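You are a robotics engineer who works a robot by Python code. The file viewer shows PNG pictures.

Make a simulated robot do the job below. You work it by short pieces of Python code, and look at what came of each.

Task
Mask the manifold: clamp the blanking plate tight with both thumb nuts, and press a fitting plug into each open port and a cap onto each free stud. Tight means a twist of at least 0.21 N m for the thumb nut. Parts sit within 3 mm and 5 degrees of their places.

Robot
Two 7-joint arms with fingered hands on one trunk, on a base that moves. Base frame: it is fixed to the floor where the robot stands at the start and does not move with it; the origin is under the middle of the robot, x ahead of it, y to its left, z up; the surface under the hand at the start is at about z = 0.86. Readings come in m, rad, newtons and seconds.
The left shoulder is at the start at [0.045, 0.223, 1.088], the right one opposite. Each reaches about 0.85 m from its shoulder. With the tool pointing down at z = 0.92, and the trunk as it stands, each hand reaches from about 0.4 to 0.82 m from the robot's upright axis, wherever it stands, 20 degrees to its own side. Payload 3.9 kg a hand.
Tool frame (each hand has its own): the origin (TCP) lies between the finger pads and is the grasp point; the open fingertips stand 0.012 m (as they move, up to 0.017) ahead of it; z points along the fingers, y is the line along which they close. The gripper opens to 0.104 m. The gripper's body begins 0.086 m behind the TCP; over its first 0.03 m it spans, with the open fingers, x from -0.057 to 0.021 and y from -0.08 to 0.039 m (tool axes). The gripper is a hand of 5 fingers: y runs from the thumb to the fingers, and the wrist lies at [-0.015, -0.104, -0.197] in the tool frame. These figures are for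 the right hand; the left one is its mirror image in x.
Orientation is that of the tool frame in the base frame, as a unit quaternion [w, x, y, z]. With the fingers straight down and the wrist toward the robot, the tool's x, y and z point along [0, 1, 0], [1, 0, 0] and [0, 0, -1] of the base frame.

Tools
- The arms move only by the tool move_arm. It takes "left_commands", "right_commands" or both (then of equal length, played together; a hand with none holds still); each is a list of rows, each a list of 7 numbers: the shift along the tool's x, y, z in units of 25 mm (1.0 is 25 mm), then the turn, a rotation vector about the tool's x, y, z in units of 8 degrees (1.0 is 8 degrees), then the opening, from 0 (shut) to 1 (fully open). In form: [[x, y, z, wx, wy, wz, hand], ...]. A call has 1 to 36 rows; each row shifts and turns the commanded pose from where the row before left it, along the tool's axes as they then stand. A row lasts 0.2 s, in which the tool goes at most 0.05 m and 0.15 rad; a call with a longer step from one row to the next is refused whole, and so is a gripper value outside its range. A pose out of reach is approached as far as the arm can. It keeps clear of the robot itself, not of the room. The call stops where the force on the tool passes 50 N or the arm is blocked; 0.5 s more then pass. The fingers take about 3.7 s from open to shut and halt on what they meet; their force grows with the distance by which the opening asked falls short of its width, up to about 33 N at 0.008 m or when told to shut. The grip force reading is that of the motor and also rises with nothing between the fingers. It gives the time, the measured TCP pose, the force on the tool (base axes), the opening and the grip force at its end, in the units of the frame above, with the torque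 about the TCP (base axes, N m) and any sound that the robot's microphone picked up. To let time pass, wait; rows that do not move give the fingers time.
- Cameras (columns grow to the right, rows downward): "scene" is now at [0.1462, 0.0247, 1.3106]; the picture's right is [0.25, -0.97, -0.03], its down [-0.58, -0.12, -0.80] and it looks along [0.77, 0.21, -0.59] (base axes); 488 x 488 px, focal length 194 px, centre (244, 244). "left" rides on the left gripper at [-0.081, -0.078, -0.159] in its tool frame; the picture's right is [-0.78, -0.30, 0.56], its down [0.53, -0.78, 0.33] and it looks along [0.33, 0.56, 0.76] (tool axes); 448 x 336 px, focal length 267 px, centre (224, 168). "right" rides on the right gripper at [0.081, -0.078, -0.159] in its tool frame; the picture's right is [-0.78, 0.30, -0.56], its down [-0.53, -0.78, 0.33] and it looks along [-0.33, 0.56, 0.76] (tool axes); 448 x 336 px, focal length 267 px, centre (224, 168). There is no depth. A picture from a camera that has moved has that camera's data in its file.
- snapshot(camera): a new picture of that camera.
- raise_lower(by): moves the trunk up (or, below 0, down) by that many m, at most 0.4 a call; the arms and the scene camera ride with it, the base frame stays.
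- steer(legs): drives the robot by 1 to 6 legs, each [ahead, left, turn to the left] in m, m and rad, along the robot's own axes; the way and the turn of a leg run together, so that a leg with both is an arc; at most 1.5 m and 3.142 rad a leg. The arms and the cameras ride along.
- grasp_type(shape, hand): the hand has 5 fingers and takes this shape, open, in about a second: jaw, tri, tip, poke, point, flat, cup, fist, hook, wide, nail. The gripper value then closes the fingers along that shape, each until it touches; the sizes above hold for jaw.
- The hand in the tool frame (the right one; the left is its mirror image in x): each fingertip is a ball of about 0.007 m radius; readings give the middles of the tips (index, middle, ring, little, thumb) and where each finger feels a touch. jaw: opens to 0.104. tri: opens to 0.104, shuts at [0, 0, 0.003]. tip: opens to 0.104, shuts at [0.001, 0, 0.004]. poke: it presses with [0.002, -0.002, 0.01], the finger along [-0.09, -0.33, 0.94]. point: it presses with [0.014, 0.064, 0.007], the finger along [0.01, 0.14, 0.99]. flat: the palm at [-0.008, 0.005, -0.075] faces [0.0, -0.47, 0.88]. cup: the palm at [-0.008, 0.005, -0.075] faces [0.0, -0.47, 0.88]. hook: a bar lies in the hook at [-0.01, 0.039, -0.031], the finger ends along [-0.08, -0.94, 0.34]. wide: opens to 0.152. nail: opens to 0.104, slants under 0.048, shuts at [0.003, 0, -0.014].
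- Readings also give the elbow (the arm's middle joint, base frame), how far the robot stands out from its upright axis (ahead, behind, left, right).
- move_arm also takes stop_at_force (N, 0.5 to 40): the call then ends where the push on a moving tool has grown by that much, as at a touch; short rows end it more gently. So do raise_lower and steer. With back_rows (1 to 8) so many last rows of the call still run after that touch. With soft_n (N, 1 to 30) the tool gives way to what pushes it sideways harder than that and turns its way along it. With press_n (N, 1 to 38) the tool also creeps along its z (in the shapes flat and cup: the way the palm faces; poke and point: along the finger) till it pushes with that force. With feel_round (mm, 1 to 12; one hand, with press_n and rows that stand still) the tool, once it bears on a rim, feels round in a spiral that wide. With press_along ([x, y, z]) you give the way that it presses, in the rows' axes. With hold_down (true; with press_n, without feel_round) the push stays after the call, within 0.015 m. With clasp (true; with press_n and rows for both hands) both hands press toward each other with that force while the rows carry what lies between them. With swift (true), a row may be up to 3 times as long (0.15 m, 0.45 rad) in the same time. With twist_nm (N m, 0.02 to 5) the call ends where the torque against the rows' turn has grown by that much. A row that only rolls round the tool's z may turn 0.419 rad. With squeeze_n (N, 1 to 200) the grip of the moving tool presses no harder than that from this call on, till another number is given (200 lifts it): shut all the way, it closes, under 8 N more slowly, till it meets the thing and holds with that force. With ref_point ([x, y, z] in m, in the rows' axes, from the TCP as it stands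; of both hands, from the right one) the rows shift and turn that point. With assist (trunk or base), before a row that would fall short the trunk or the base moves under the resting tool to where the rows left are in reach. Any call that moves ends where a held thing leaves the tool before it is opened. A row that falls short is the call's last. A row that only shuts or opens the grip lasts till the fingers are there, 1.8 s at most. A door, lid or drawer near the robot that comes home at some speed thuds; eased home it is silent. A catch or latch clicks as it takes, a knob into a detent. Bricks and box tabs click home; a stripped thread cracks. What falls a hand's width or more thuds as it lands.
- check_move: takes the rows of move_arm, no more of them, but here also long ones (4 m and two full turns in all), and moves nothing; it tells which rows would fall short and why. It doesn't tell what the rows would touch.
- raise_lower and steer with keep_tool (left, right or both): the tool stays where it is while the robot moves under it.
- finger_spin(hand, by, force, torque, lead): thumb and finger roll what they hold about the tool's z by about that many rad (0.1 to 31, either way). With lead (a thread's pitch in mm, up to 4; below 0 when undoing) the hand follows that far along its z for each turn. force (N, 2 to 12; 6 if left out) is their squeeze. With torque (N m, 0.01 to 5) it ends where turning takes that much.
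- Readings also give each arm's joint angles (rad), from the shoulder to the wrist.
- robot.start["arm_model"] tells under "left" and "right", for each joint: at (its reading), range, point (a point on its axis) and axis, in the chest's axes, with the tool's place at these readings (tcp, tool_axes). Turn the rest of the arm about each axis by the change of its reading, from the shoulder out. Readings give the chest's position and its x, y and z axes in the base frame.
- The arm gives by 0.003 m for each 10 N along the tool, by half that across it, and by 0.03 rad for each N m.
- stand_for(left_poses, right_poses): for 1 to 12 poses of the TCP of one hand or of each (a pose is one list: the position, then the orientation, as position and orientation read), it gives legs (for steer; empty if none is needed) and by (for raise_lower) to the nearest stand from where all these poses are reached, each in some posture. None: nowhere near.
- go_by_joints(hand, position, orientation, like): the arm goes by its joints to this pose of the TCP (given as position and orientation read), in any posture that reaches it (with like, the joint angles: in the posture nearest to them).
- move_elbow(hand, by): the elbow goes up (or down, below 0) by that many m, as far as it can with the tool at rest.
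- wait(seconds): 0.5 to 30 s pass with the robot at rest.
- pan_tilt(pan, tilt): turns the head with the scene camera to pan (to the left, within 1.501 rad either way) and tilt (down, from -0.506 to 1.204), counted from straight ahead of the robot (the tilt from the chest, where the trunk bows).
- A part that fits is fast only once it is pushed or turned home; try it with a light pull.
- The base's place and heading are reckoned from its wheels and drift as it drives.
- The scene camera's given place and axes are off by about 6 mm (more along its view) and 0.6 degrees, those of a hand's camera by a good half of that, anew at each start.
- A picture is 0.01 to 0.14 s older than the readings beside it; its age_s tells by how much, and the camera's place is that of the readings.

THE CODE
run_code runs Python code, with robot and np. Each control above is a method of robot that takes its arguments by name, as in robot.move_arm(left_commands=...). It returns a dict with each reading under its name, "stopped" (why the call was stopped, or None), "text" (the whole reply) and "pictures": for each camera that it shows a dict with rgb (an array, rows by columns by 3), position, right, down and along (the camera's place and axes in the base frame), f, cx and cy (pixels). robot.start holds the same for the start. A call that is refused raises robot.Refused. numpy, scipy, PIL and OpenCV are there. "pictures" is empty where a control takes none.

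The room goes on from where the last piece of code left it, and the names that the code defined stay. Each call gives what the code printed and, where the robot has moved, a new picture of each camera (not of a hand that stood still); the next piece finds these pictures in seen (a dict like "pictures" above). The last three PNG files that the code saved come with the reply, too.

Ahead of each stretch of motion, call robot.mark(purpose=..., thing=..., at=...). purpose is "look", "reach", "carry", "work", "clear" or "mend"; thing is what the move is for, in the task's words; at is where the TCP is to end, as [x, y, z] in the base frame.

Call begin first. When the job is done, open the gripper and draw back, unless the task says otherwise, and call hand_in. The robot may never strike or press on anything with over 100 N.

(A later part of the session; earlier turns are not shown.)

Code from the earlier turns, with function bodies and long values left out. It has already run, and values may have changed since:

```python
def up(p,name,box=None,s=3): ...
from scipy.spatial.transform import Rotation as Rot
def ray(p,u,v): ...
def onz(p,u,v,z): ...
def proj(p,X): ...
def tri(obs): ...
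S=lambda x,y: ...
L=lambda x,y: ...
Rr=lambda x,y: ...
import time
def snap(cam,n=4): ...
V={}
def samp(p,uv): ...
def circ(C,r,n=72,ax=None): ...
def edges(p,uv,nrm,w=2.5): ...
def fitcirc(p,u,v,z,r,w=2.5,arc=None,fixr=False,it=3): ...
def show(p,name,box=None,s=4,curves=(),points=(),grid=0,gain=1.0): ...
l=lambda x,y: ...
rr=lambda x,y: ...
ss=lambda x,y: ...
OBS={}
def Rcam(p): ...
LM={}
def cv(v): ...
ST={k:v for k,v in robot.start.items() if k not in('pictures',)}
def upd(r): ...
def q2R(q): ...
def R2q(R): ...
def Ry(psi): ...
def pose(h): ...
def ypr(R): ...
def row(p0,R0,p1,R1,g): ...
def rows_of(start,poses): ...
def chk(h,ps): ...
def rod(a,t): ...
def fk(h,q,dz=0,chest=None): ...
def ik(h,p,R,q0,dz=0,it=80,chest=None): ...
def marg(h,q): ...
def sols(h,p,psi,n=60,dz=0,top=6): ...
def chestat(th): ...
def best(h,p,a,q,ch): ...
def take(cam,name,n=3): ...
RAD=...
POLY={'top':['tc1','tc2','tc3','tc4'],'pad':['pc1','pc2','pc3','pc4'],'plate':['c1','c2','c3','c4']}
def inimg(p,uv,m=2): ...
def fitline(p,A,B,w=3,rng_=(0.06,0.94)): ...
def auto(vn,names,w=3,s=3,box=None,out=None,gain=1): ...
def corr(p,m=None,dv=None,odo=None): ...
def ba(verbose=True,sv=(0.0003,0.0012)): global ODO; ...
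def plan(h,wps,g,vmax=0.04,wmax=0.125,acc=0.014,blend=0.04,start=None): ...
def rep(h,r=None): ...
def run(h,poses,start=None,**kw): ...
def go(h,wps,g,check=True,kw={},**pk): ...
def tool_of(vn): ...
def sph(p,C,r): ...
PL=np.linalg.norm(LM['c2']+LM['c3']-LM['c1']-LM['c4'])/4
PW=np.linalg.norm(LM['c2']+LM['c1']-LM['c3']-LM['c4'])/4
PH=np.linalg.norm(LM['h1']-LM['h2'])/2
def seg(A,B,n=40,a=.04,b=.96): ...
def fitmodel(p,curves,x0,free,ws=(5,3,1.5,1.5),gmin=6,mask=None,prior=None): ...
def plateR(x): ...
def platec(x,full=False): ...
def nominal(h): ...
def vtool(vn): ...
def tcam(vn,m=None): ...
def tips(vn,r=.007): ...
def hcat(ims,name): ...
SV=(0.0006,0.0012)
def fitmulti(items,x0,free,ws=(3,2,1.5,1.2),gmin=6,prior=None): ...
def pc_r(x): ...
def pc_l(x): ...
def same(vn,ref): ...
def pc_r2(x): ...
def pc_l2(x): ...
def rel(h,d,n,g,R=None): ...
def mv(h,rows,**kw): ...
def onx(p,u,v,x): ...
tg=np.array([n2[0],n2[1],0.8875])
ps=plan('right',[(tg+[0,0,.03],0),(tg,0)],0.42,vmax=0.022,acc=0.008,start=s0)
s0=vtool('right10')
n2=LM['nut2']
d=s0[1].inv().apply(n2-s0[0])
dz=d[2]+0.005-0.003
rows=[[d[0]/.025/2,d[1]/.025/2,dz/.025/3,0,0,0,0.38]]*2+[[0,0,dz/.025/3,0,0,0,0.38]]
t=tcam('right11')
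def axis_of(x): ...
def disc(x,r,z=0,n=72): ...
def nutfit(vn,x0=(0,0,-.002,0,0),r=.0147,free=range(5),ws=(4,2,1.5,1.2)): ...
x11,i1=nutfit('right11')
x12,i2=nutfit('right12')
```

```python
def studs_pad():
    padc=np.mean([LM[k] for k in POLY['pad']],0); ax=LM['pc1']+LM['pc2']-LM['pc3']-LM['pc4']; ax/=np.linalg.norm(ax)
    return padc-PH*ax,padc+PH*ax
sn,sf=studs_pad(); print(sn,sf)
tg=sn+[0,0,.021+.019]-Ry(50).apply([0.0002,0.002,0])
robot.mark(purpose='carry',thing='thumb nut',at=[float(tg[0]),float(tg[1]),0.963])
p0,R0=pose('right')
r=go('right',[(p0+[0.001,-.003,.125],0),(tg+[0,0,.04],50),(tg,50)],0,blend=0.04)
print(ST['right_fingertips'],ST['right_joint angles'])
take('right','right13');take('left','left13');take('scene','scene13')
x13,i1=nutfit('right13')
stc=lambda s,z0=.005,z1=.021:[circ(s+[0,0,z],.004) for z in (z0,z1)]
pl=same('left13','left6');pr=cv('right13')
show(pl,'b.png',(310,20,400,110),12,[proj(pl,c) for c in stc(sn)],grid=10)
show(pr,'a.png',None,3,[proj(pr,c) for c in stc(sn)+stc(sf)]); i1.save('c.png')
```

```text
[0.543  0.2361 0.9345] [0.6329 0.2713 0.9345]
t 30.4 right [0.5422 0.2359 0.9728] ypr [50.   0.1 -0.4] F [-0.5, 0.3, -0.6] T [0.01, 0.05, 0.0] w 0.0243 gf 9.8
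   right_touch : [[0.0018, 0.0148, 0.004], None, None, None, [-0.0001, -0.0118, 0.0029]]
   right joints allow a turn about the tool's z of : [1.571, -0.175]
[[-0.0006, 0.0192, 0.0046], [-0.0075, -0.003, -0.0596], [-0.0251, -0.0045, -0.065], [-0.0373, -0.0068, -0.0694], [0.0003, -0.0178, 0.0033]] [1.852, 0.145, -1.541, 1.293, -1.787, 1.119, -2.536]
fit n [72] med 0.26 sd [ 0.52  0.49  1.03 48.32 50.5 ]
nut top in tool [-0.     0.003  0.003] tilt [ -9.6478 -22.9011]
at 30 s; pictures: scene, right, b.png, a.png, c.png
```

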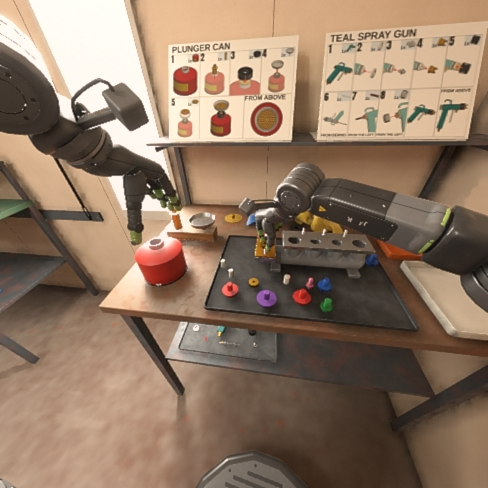

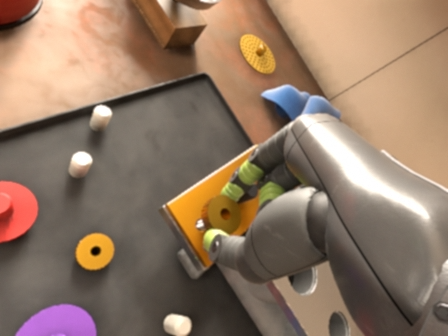

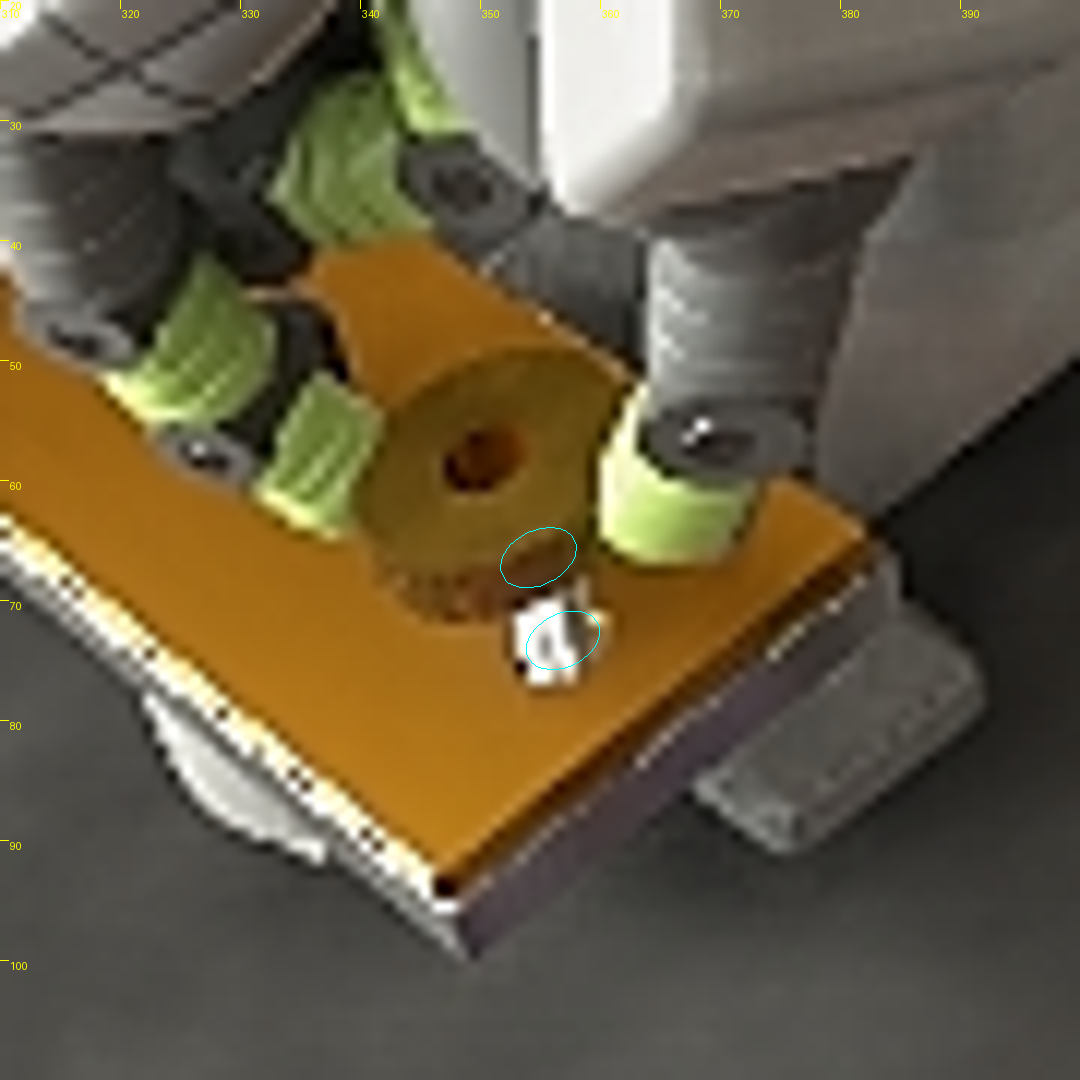

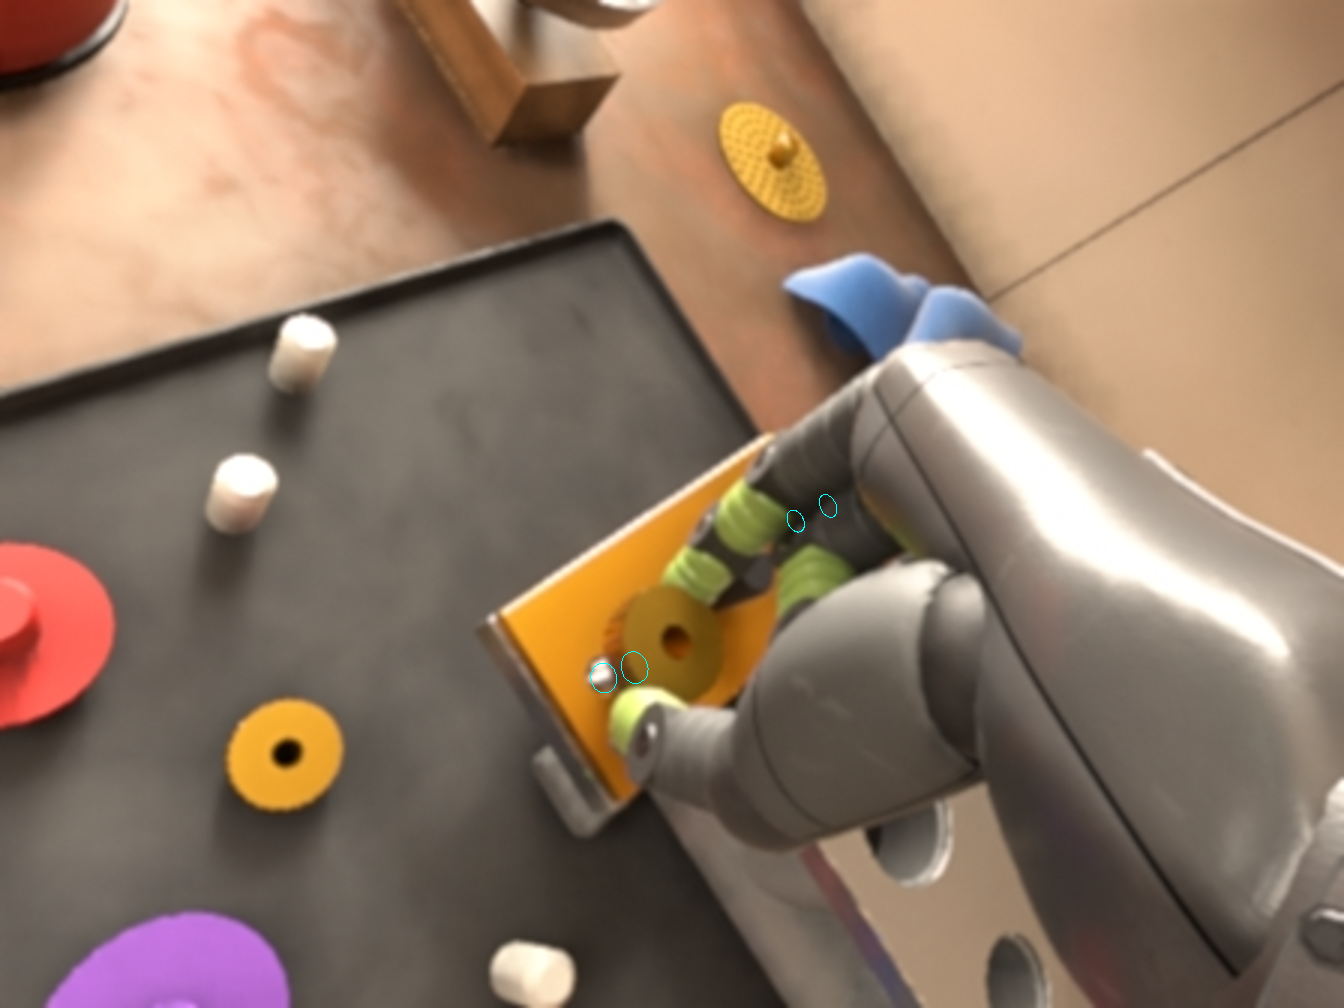

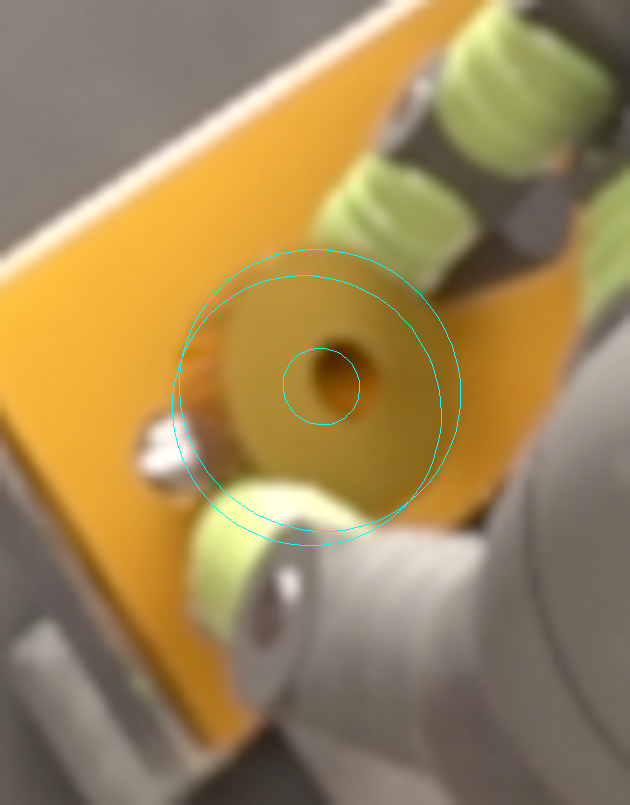

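```python
auto('right13',['nut1','red1f'],w=3,out='/tmp/x.jpg'); OBS['right13','pc4']=(485/3,620/3,0.7)
auto('left13',['nut1','red1f','purplef'],out='/tmp/x.jpg')
t=time.time();ba(verbose=['nut1'],sv=SV);print(time.time()-t)
pl,pr=cv('left13'),cv('right13'); sn,sf=studs_pad()
c,e=tri([(pl,310+484/12,20+459/12),(pr,676/3,641/3)]); print(c,e)
def arcs(x,r,a0,a1,z=0,n=24):
    a=np.radians(np.linspace(a0,a1,n)); return x[:3]+axis_of(x).apply(np.c_[r*np.cos(a),r*np.sin(a),z+0*a])
cu=lambda x:[arcs(x,x[5],75,195),arcs(x,x[5],270,385)]
xn=fitmulti([(pl,cu),(pr,cu)],np.r_[c,0,0,.0147],range(6),ws=(2,1.5,1.2),gmin=2); print(xn,np.degrees(xn[3:5]),'stud',sn)
s0=vtool('right13'); print('tool',s0[0],'in tool',s0[1].inv().apply(xn[:3]-s0[0]))
cs=[disc(xn,xn[5]),disc(xn,xn[5],-.01),disc(xn,.004)]+stc(sn)
hcat([show(pl,None,(325,35,380,90),12,[proj(pl,c) for c in cs],gain=1.3),show(pr,None,(185,180,255,250),10,[proj(pr,c) for c in cs],gain=1.3)],'a.png')
p7=cv('right7');p9=same('left9','left13')
hcat([show(p7,None,(145,230,205,290),11,[proj(p7,c) for c in stc(sn)]),show(p9,None,(325,35,380,90),12,[proj(p9,c) for c in stc(sn)])],'b.png')
```

```text
right13 nut1 [0.3 0.5] d=29.0 rms 0.08px 
out red1f
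left13 nut1 [-0.4  0.3] d=28.5 rms 0.09px 
left13 red1f [-0.4  0.4] d=44.8 rms 0.09px 
left13 purplef [-0.2  0.3] d=52.9 rms 0.13px 
cost 138.7 dof 271 odo [-0.427   1.2803 -2.7205]
scene [-3.8  4.  -4.5 -6.8 -6.5 -6.5] +- [1.7 2.3 1.6 3.3 3.2 2.1]
left [-1.4 -1.1  0.5 -1.9 -3.9  0.1] +- [1.5 1.3 1.8 2.7 2.8 2.4]
right [-0.3  0.4  1.9  2.1 -7.3  3.2] +- [1.3 0.9 1.7 2.1 2.  2.2]
nut1 [0.4745 0.2399 0.8799] [0.6 0.6 2.2]
  big resid left1 pc1 [-0.9  0.6]
1.0564610958099365
[0.5426 0.2385 0.9757] [array([-0.1 , -0.04]), array([-0.1 ,  0.16])]
fit n [47, 48] med 0.19 sd [ 0.82  0.14  1.08 26.89 16.37  0.16]
[ 0.5434  0.2383  0.9746  0.0006 -0.0162  0.0142] [ 0.0348 -0.9293] stud [0.543  0.2361 0.9345]
tool [0.5413 0.2361 0.9734] in tool [-0.0002  0.003  -0.0012]
at 30 s; pictures: a.png, b.png
```

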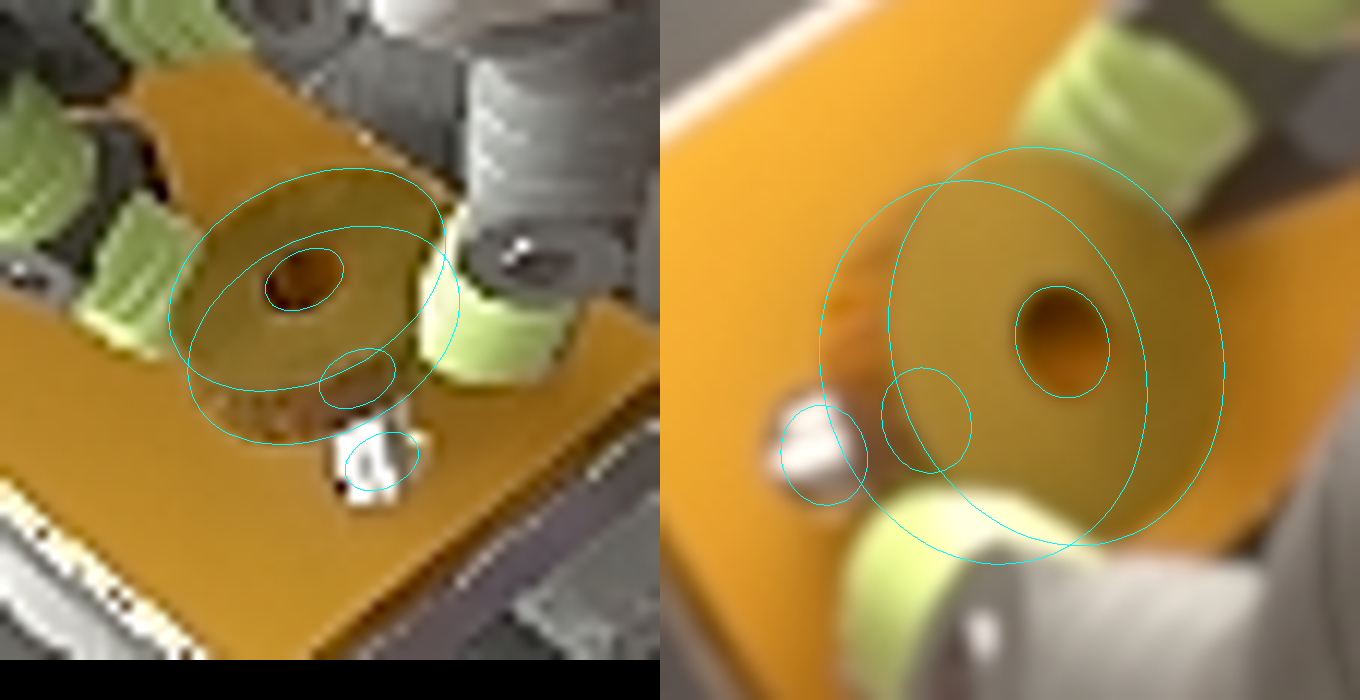

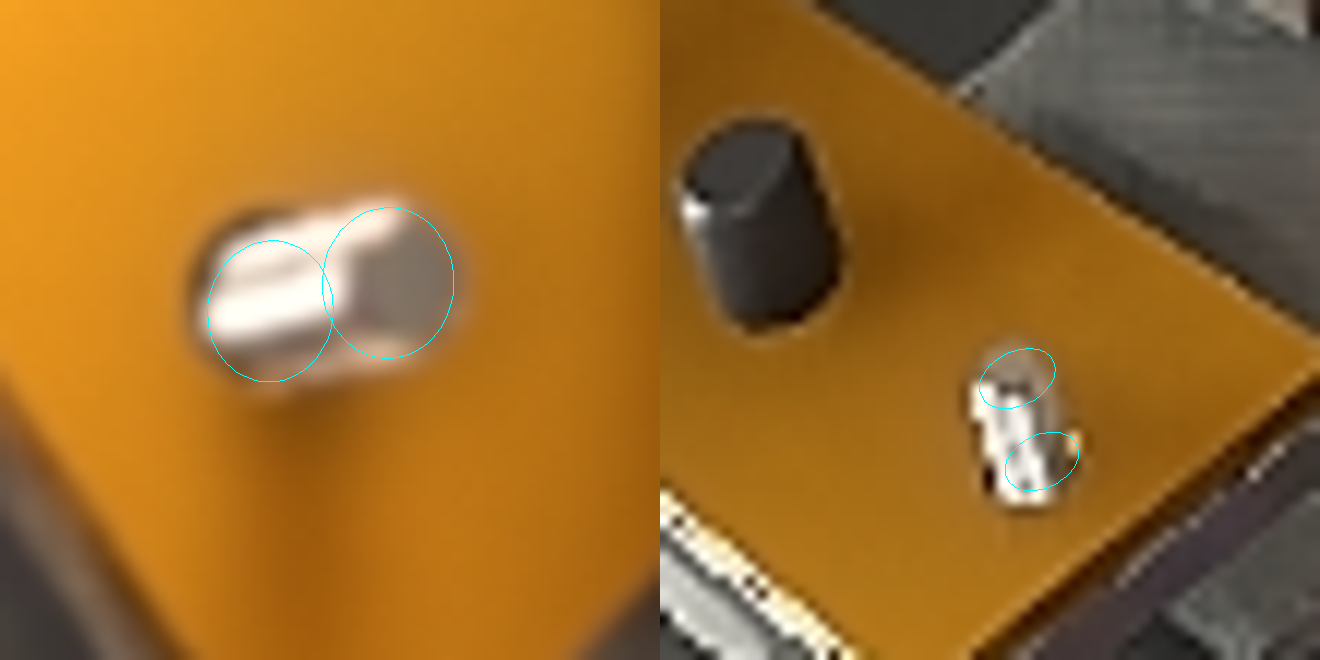

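```python
r=mv('right',rel('right',[0,-.0018,-.003],1,0)+rel('right',[0,0,-.015],6,0),stop_at_force=2.5)
take('right','right14');take('left','left14')
auto('right14',['nut1'],w=3,out='/tmp/x.jpg');ba(verbose=False,sv=SV)
pl,pr=same('left14','left13'),cv('right14'); print(vtool('right14')[0])
hcat([show(pl,None,(325,35,380,90),12,[proj(pl,c) for c in stc(sn)],gain=1.3,grid=10),show(pr,None,(185,180,255,250),10,[proj(pr,c) for c in stc(sn)],gain=1.3,grid=10)],'a.png')
```

```text
t 32.9 right [0.543  0.2336 0.9562] ypr [50.2  0.1 -0.3] F [0.0, 1.0, 1.7] T [0.0, -0.02, 0.02] w 0.0243 gf 10.3
  STOPPED stopped in row 7 (right hand): the force on the tool changed by as much as was asked; the commanded pose now lies on the row's line, as far along as the tool got
   right_touch : [[0.0014, 0.0147, 0.0043], None, None, None, [-0.0003, -0.0114, 0.0033]]
   right joints allow a turn about the tool's z of : [1.571, -0.175]
   stopped in row 7 (right hand) : the force on the tool changed by as much as was asked; the commanded pose now lies on the row's line, as far along as the tool got
right14 nut1 [ 0.2 -0.3] d=29.0 rms 0.07px 
cost 138.9 dof 273 odo [-0.4208  1.2986 -2.7212]
scene [-3.8  3.9 -4.5 -6.8 -6.5 -6.6] +- [1.7 2.3 1.6 3.3 3.2 2.1]
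left [-1.4 -1.2  0.5 -1.9 -3.9  0. ] +- [1.5 1.3 1.8 2.7 2.8 2.4]
right [-0.3  0.3  1.9  2.1 -7.2  3.1] +- [1.3 0.9 1.7 2.1 2.  2.2]
  big resid left1 pc1 [-0.9  0.6]
[0.5418 0.2338 0.9572]
at 33 s; pictures: scene, right, a.png
```

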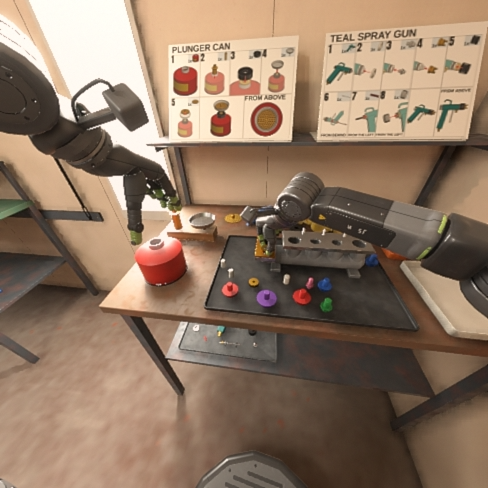

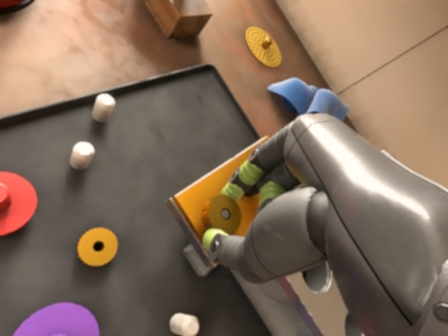

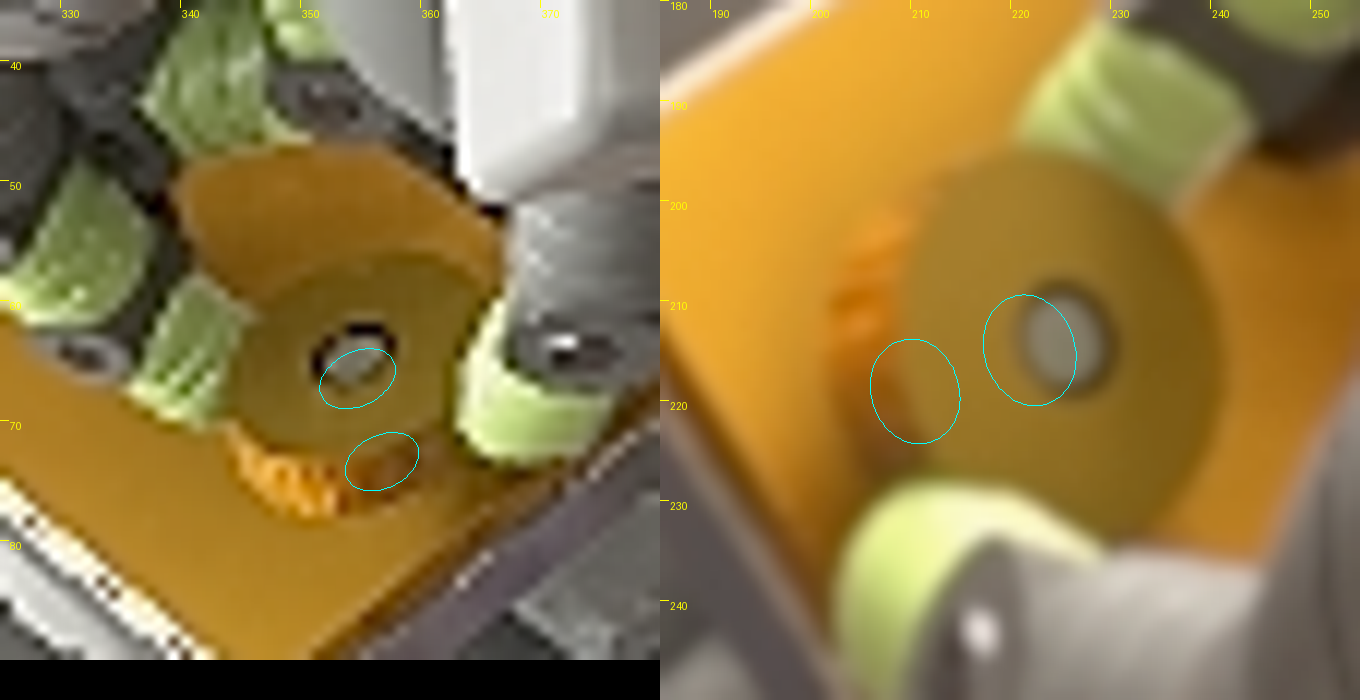

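```python
c14,e=tri([(pl,325+355/12,35+354/12),(pr,185+(1065-660)/10,180+342/10)]); print(c14,e)
robot.mark(purpose='work',thing='thumb nut',at=[0.542,0.234,0.951])
r=upd(robot.finger_spin(hand='right',by=6.28,torque=0.28,lead=1.25)); rep('right',r); print(ST['right_fingertips'])
take('right','right15');take('left','left15')
auto('right15',['nut1'],w=3,out='/tmp/x.jpg')
pl,pr=same('left15','left13'),cv('right15'); print(vtool('right15')[0])
cs=[circ(c14,.0145),circ(c14,.004)]
hcat([show(pl,None,(325,35,380,90),12,[proj(pl,c) for c in cs],gain=1.3,grid=10),show(pr,None,(185,180,255,250),10,[proj(pr,c) for c in cs],gain=1.3,grid=10)],'a.png')
```

```text
[0.5424 0.2357 0.9605] [array([-0.05, -0.03]), array([-0.08,  0.09])]
t 51.4 right [0.5423 0.2346 0.9555] ypr [50.1  0.1 -0.3] F [-0.3, 0.7, 0.0] T [0.02, -0.02, 0.01] w 0.0307 gf 0.1
   fingers rolled : 6.301
   strokes : 9
[[0.0066, 0.022, 0.0042], [-0.0093, -0.001, -0.0504], [-0.0255, -0.0063, -0.0595], [-0.0355, -0.0076, -0.0645], [-0.0069, -0.0216, 0.0032]]
right15 nut1 [ 0.6 -0.5] d=29.1 rms 0.07px 
[0.5417 0.2339 0.9565]
at 51 s; pictures: scene, right, a.png
```

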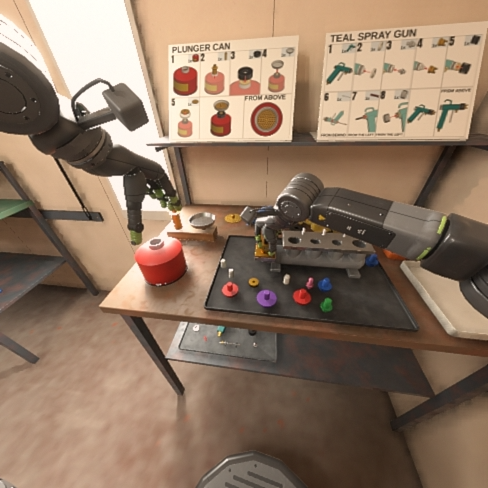

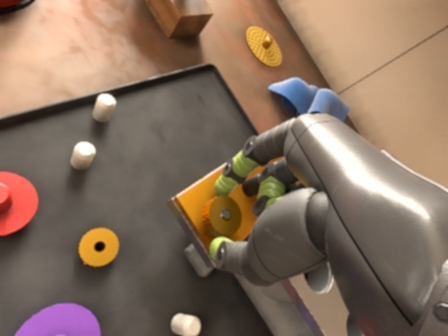

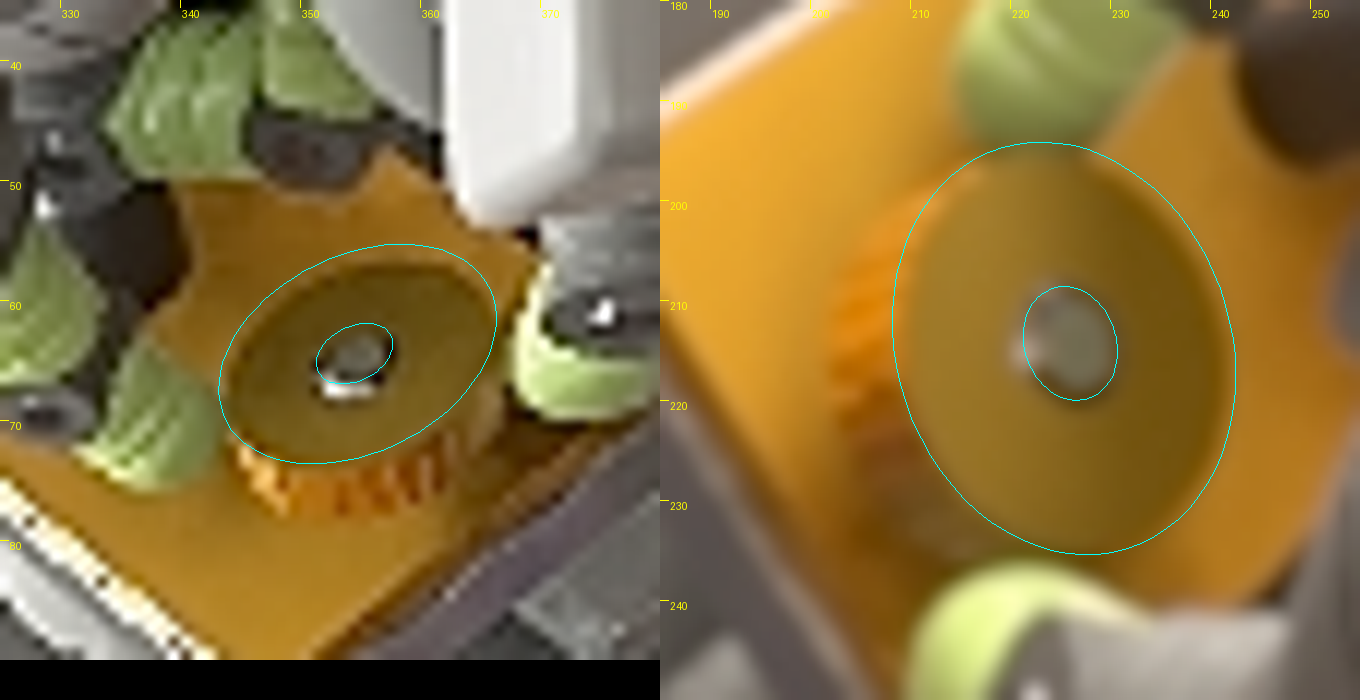

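```python
r=upd(robot.finger_spin(hand='right',by=21,torque=0.28,lead=1.25)); rep('right',r); print(ST['right_fingertips'])
take('right','right16');take('left','left16')
pl,pr=same('left16','left13'),cv('right16'); print(vtool('right16')[0])
hcat([show(pl,None,(325,35,380,90),12,[proj(pl,c) for c in cs],gain=1.3,grid=10),show(pr,None,(185,180,255,250),10,[proj(pr,c) for c in cs],gain=1.3,grid=10)],'a.png')
print(r['text'][:600])
```

```text
t 119.5 right [0.554  0.233  0.9509] ypr [-19.6  -0.7  -0.6] F [-0.7, 0.2, -0.1] T [-0.01, 0.02, 0.0] w 0.0703 gf 0.0
   left_mean force : [0.0, -0.04, 0.09]
   right_mean force : [0.62, 0.54, 2.05]
   fingers rolled : 11.065
   strokes : 17
[[0.0002, 0.0421, 0.0042], [-0.008, -0.004, -0.047], [-0.0244, -0.0065, -0.0563], [-0.036, -0.0084, -0.0625], [0.0, -0.0439, 0.0034]]
[0.5533 0.2341 0.9506]
time_s: 119.5
left_position: [0.3191, 0.3557, 1.1345]
left_orientation: [0.0, 0.611, 0.791, -0.001]
left_force: [-0.5, -1.4, -0.5]
left_mean force: [0.0, -0.04, 0.09]
left_ft_torque: [-0.01, 0.03, -0.02]
left_gripper_width: 0.1038
left_finger_force: 0.1
left_shape: jaw
left_fingertips: [[-0.0062, 0.0581, 0.0029], [0.0109, 0.0585, 0.0038], [0.028, 0.0605, 0.0004], [0.0431, 0.0573, -0.0191], [0.0001, -0.0594, 0.0017]]
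left_joint angles: [0.141, 2.283, 0.531, 2.082, 1.988, -1.129, 0.819]
left_elbow: [-0.0634, 0.4608, 1.3095]
right_position: [0.554, 0.233, 0.9509]
right_orientation: [0.008, 0.817,
at 120 s; pictures: scene, right, a.png
```

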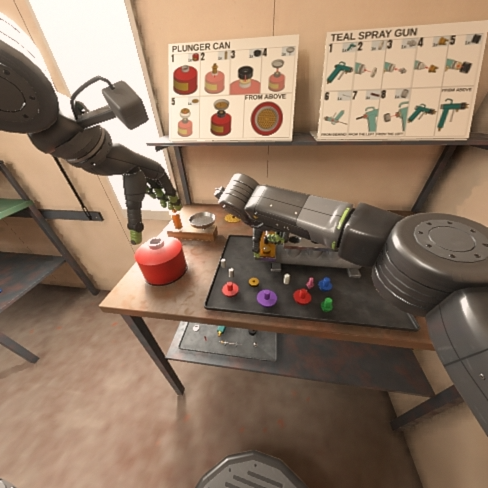

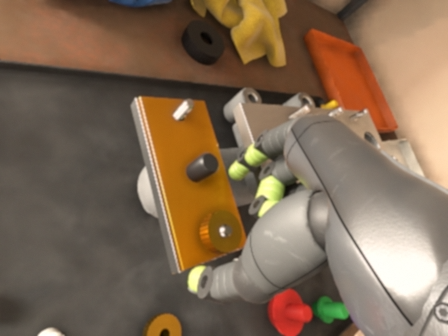

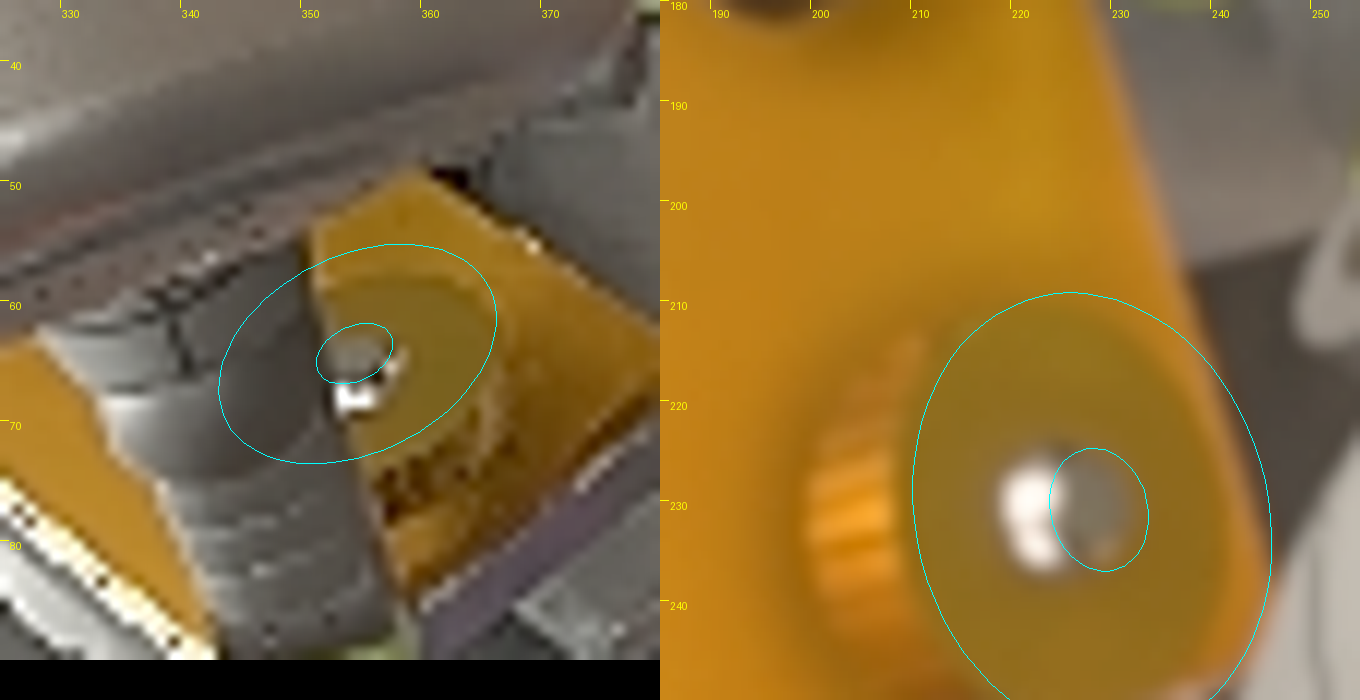

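```python
print(r['text'][600:]); print(r['stopped'])
take('scene','scene16')
pr=cv('right16')
show(pr,'a.png',None,3,[proj(pr,np.array([LM[k] for k in POLY['pad']])),proj(pr,np.array([LM[k] for k in POLY['top']]))]+[proj(pr,circ(LM[n],RAD[n])) for n in ['nut1','red2f','greenf']])
show(V['left16'],'b.png',(200,0,448,230),5)
```

```text
0.576, -0.001]
right_force: [-0.7, 0.2, -0.1]
right_mean force: [0.62, 0.54, 2.05]
right_ft_torque: [-0.01, 0.02, 0.0]
right_gripper_width: 0.0703
right_finger_force: 0.0
right_shape: tip
right_fingertips: [[0.0002, 0.0421, 0.0042], [-0.008, -0.004, -0.047], [-0.0244, -0.0065, -0.0563], [-0.036, -0.0084, -0.0625], [0.0, -0.0439, 0.0034]]
right_joint angles: [1.883, -0.209, -1.676, 0.951, -1.984, 1.681, -1.431]
right_elbow: [0.3798, -0.0408, 1.1437]
trunk travel left (down, up): [-0.208, 0.184]
robot x, y, heading: [-0.0007, 0.0007, 0.256]
stands out: [0.649, 0.412, 0.548, 0.286]
chest position: [0.0066, 0.0028, 1.0909]
chest axes: [[0.96, 0.2518, -0.1224], [-0.2539, 0.9672, -0.0021], [0.1179, 0.0331, 0.9925]]
head pan, tilt: [0.25, 0.518]
fingers rolled: 11.065
strokes: 17
None
at 120 s; pictures: a.png, b.png
```

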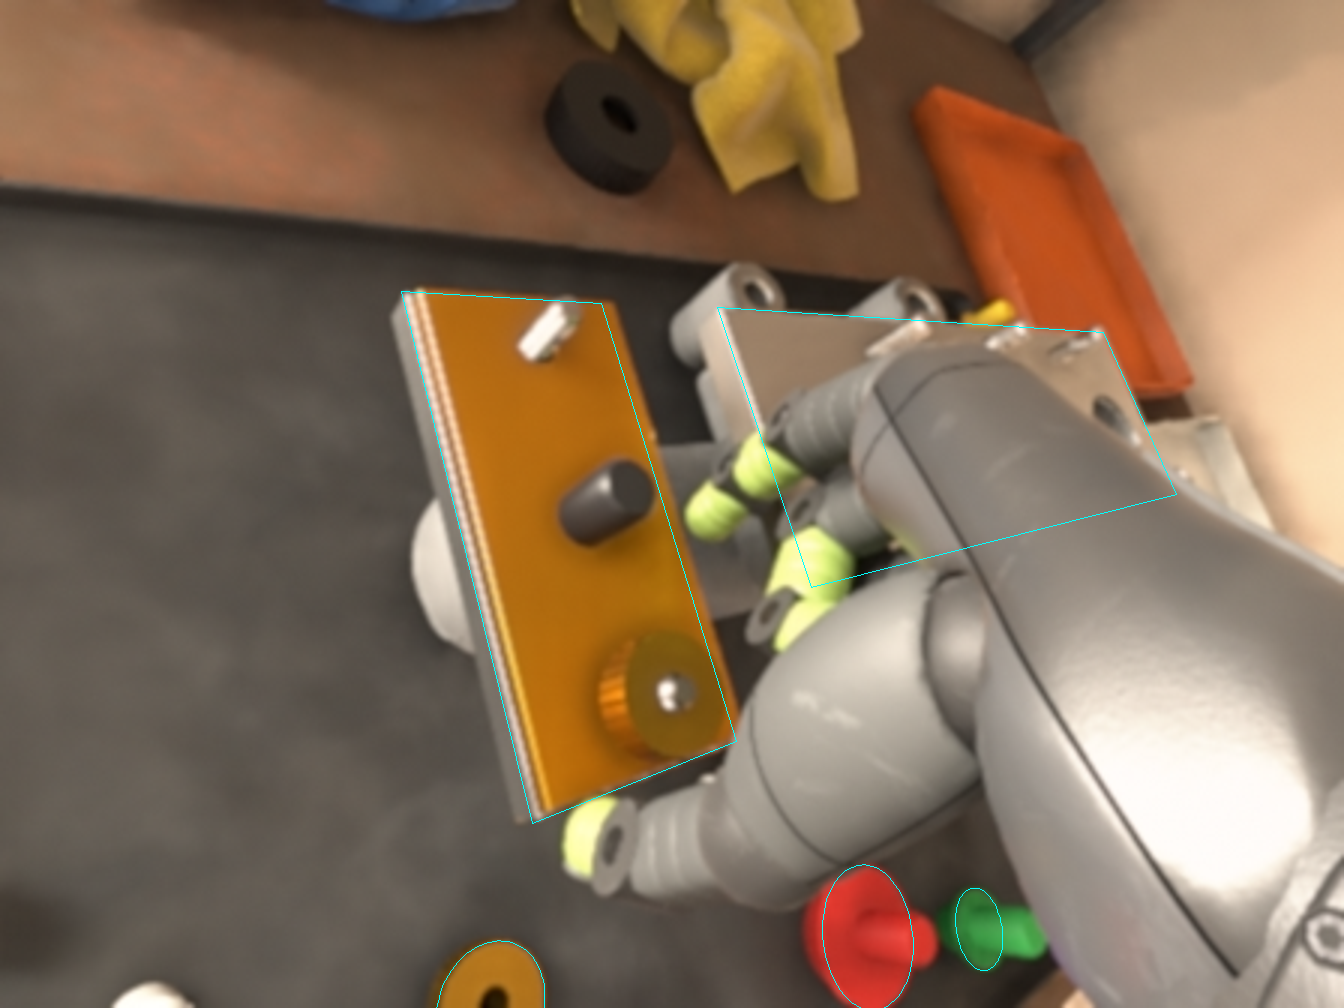

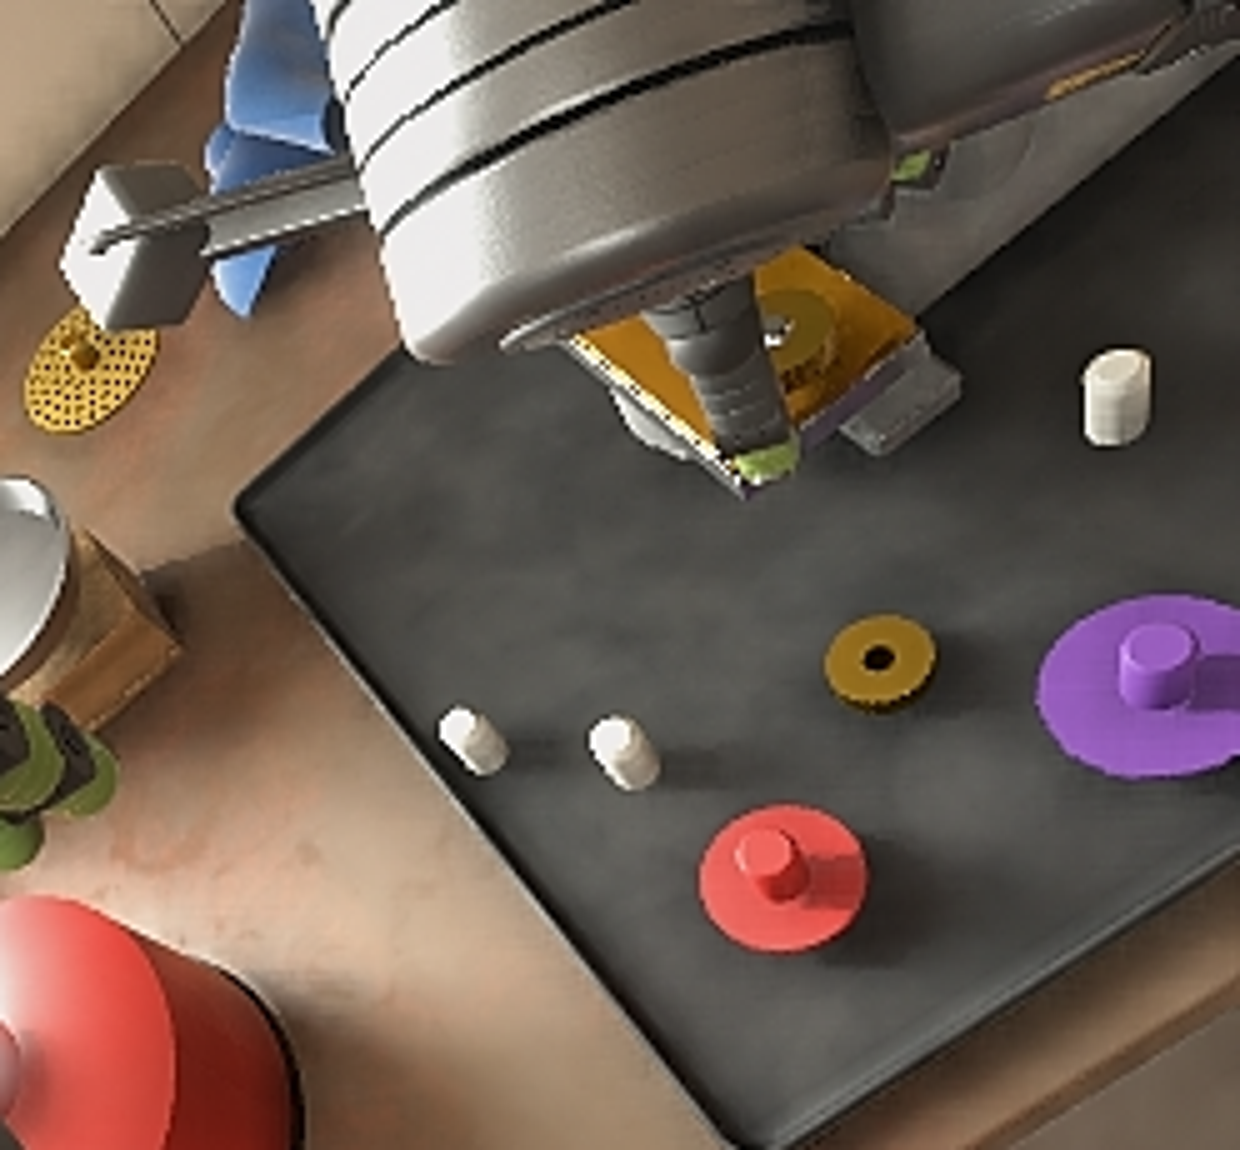

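```python
auto('right16',['nut1'],w=3,out='/tmp/x.jpg'); OBS['right16','tc1']=(720/3,308/3,0.7)
OBS['right16','sn']=(185+(1088-660)/10,180+510/10,0.5);OBS['right14','sn']=(185+(1062-660)/10,180+340/10,0.4);OBS['right15','sn']=(185+(1072-660)/10,180+345/10,0.5)
OBS['right7','sn']=(145+400/11,230+283/11,0.5);OBS['left13','sn']=(325+356/12,35+359/12,0.4)
ba(verbose=['sn','nut1','pc4','c1'],sv=SV)
pr=cv('right16'); S_n=LM['sn']; print(vtool('right16')[0])
ims=[show(pr,None,(190,200,255,265),10,[proj(pr,circ([S_n[0],S_n[1],z],r_)) for z,r_ in [(zz,.0143),(zz-.01,.0143),(S_n[2],.003)]],gain=1.3,grid=10) for zz in (0.954,0.956)]
hcat(ims,'a.png')
```

```text
right16 nut1 [ 0.4 -0.3] d=28.7 rms 0.07px 
cost 145.2 dof 286 odo [-0.3814  1.3658 -2.7676]
scene [-3.7  3.9 -4.3 -7.  -6.3 -6.5] +- [1.7 2.3 1.6 3.3 3.  1.9]
left [-1.5 -1.3  0.6 -1.8 -3.3 -0. ] +- [1.5 1.3 1.8 2.6 2.8 2.2]
right [-0.3  0.4  2.   1.7 -7.3  3.1] +- [1.2 0.9 1.6 1.8 1.9 1.8]
c1 [0.5387 0.0165 0.8713] [0.5 0.5 2.1]
nut1 [0.4746 0.2397 0.8799] [0.5 0.5 2.1]
pc4 [0.5158 0.258  0.9345] [0.6 0.5 2.1]
sn [0.5424 0.2359 0.9596] [0.6 0.5 2.1]
  big resid left1 pc1 [-0.9  0.6]
[0.5531 0.2342 0.9507]
at 120 s; pictures: a.png
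```

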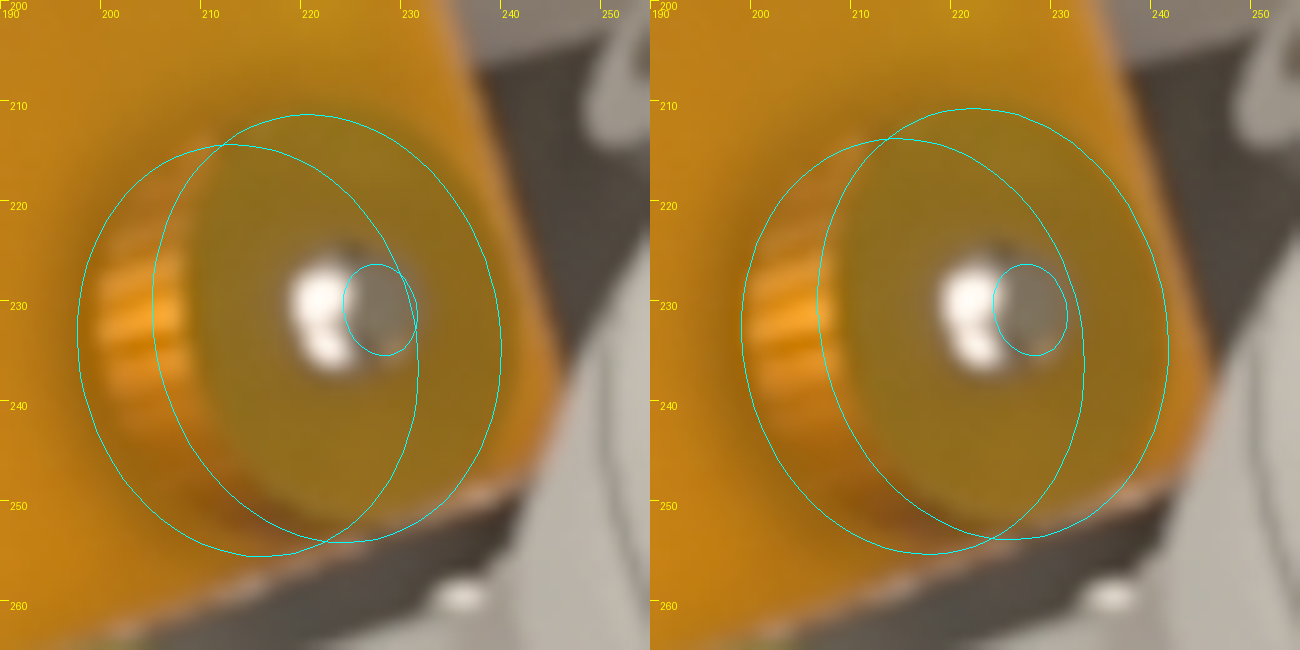

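```python
auto('right8',['nut1'],w=2,out='/tmp/x.jpg')
p8,p16,l9=cv('right8'),cv('right16'),same('left9','left13')
def pe(idx,a=.04,b=.96,dz=0):
    def f(x):
        L_,W_=PL+x[6],PW+x[6]; c=np.array([[-L_,W_,0],[L_,W_,0],[L_,-W_,0],[-L_,-W_,0]])
        return [x[:3]+plateR(x).apply(seg(c[i],c[(i+1)%4],40,a,b)) for i in idx]
    return f
padc=np.mean([LM[k] for k in POLY['pad']],0)
x0=np.r_[padc+[0,0,.006],np.radians(21.3),0,0,0,0]
xs=fitmulti([(p8,pe([1,2,3])),(p16,pe([1,2,3])),(l9,pe([1,2,3])),(cv('right14'),pe([3],.04,.5))],x0,[0,1,2,3,6],ws=(2,1.5,1.2)); print(xs,padc)
knobtop=tri([(p8,531/3,619/3),(p16,632/3,487/3),(l9,325+(742-660)/12,35+163/12)]);print(knobtop)
cs=platec(xs,True)
show(p16,'a.png',(120,85,260,285),6,[proj(p16,c) for c in cs],gain=1.3)
show(V['scene16'],'b.png',(235,225,295,270),16,gain=1.3)
p=cv('scene9');c=proj(p,LM['nut1']); ims=[show(p,None,(c[0]-12,c[1]-12,c[0]+12,c[1]+12),24,[proj(p,circ(LM['nut1']-[0,0,z],.014)) for z in (0,.01)],gain=1.8)]
for vn in ['right16','left13']:
    p=cv(vn);c=proj(p,LM['nut1']); ims.append(show(p,None,(c[0]-25,c[1]-25,c[0]+25,c[1]+25),10,[proj(p,circ(LM['nut1']-[0,0,z],.014)) for z in (0,.01)],gain=1.8))
hcat(ims,'c.png')
```

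```text
right8 nut1 [-0.   0.2] d=29.0 rms 0.06px 
fit n [120, 119, 120, 35] med 0.27 sd [0.12 0.09 0.18 1.65 0.06]
[ 0.5865  0.2534  0.9416  0.3687  0.      0.     -0.0006  0.    ] [0.5879 0.2535 0.9345]
(array([0.5858, 0.2538, 0.9634]), [array([ 0.47, -0.51]), array([-0.35,  0.84]), array([ 0.22, -0.18])])
at 120 s; pictures: a.png, b.png, c.png
```

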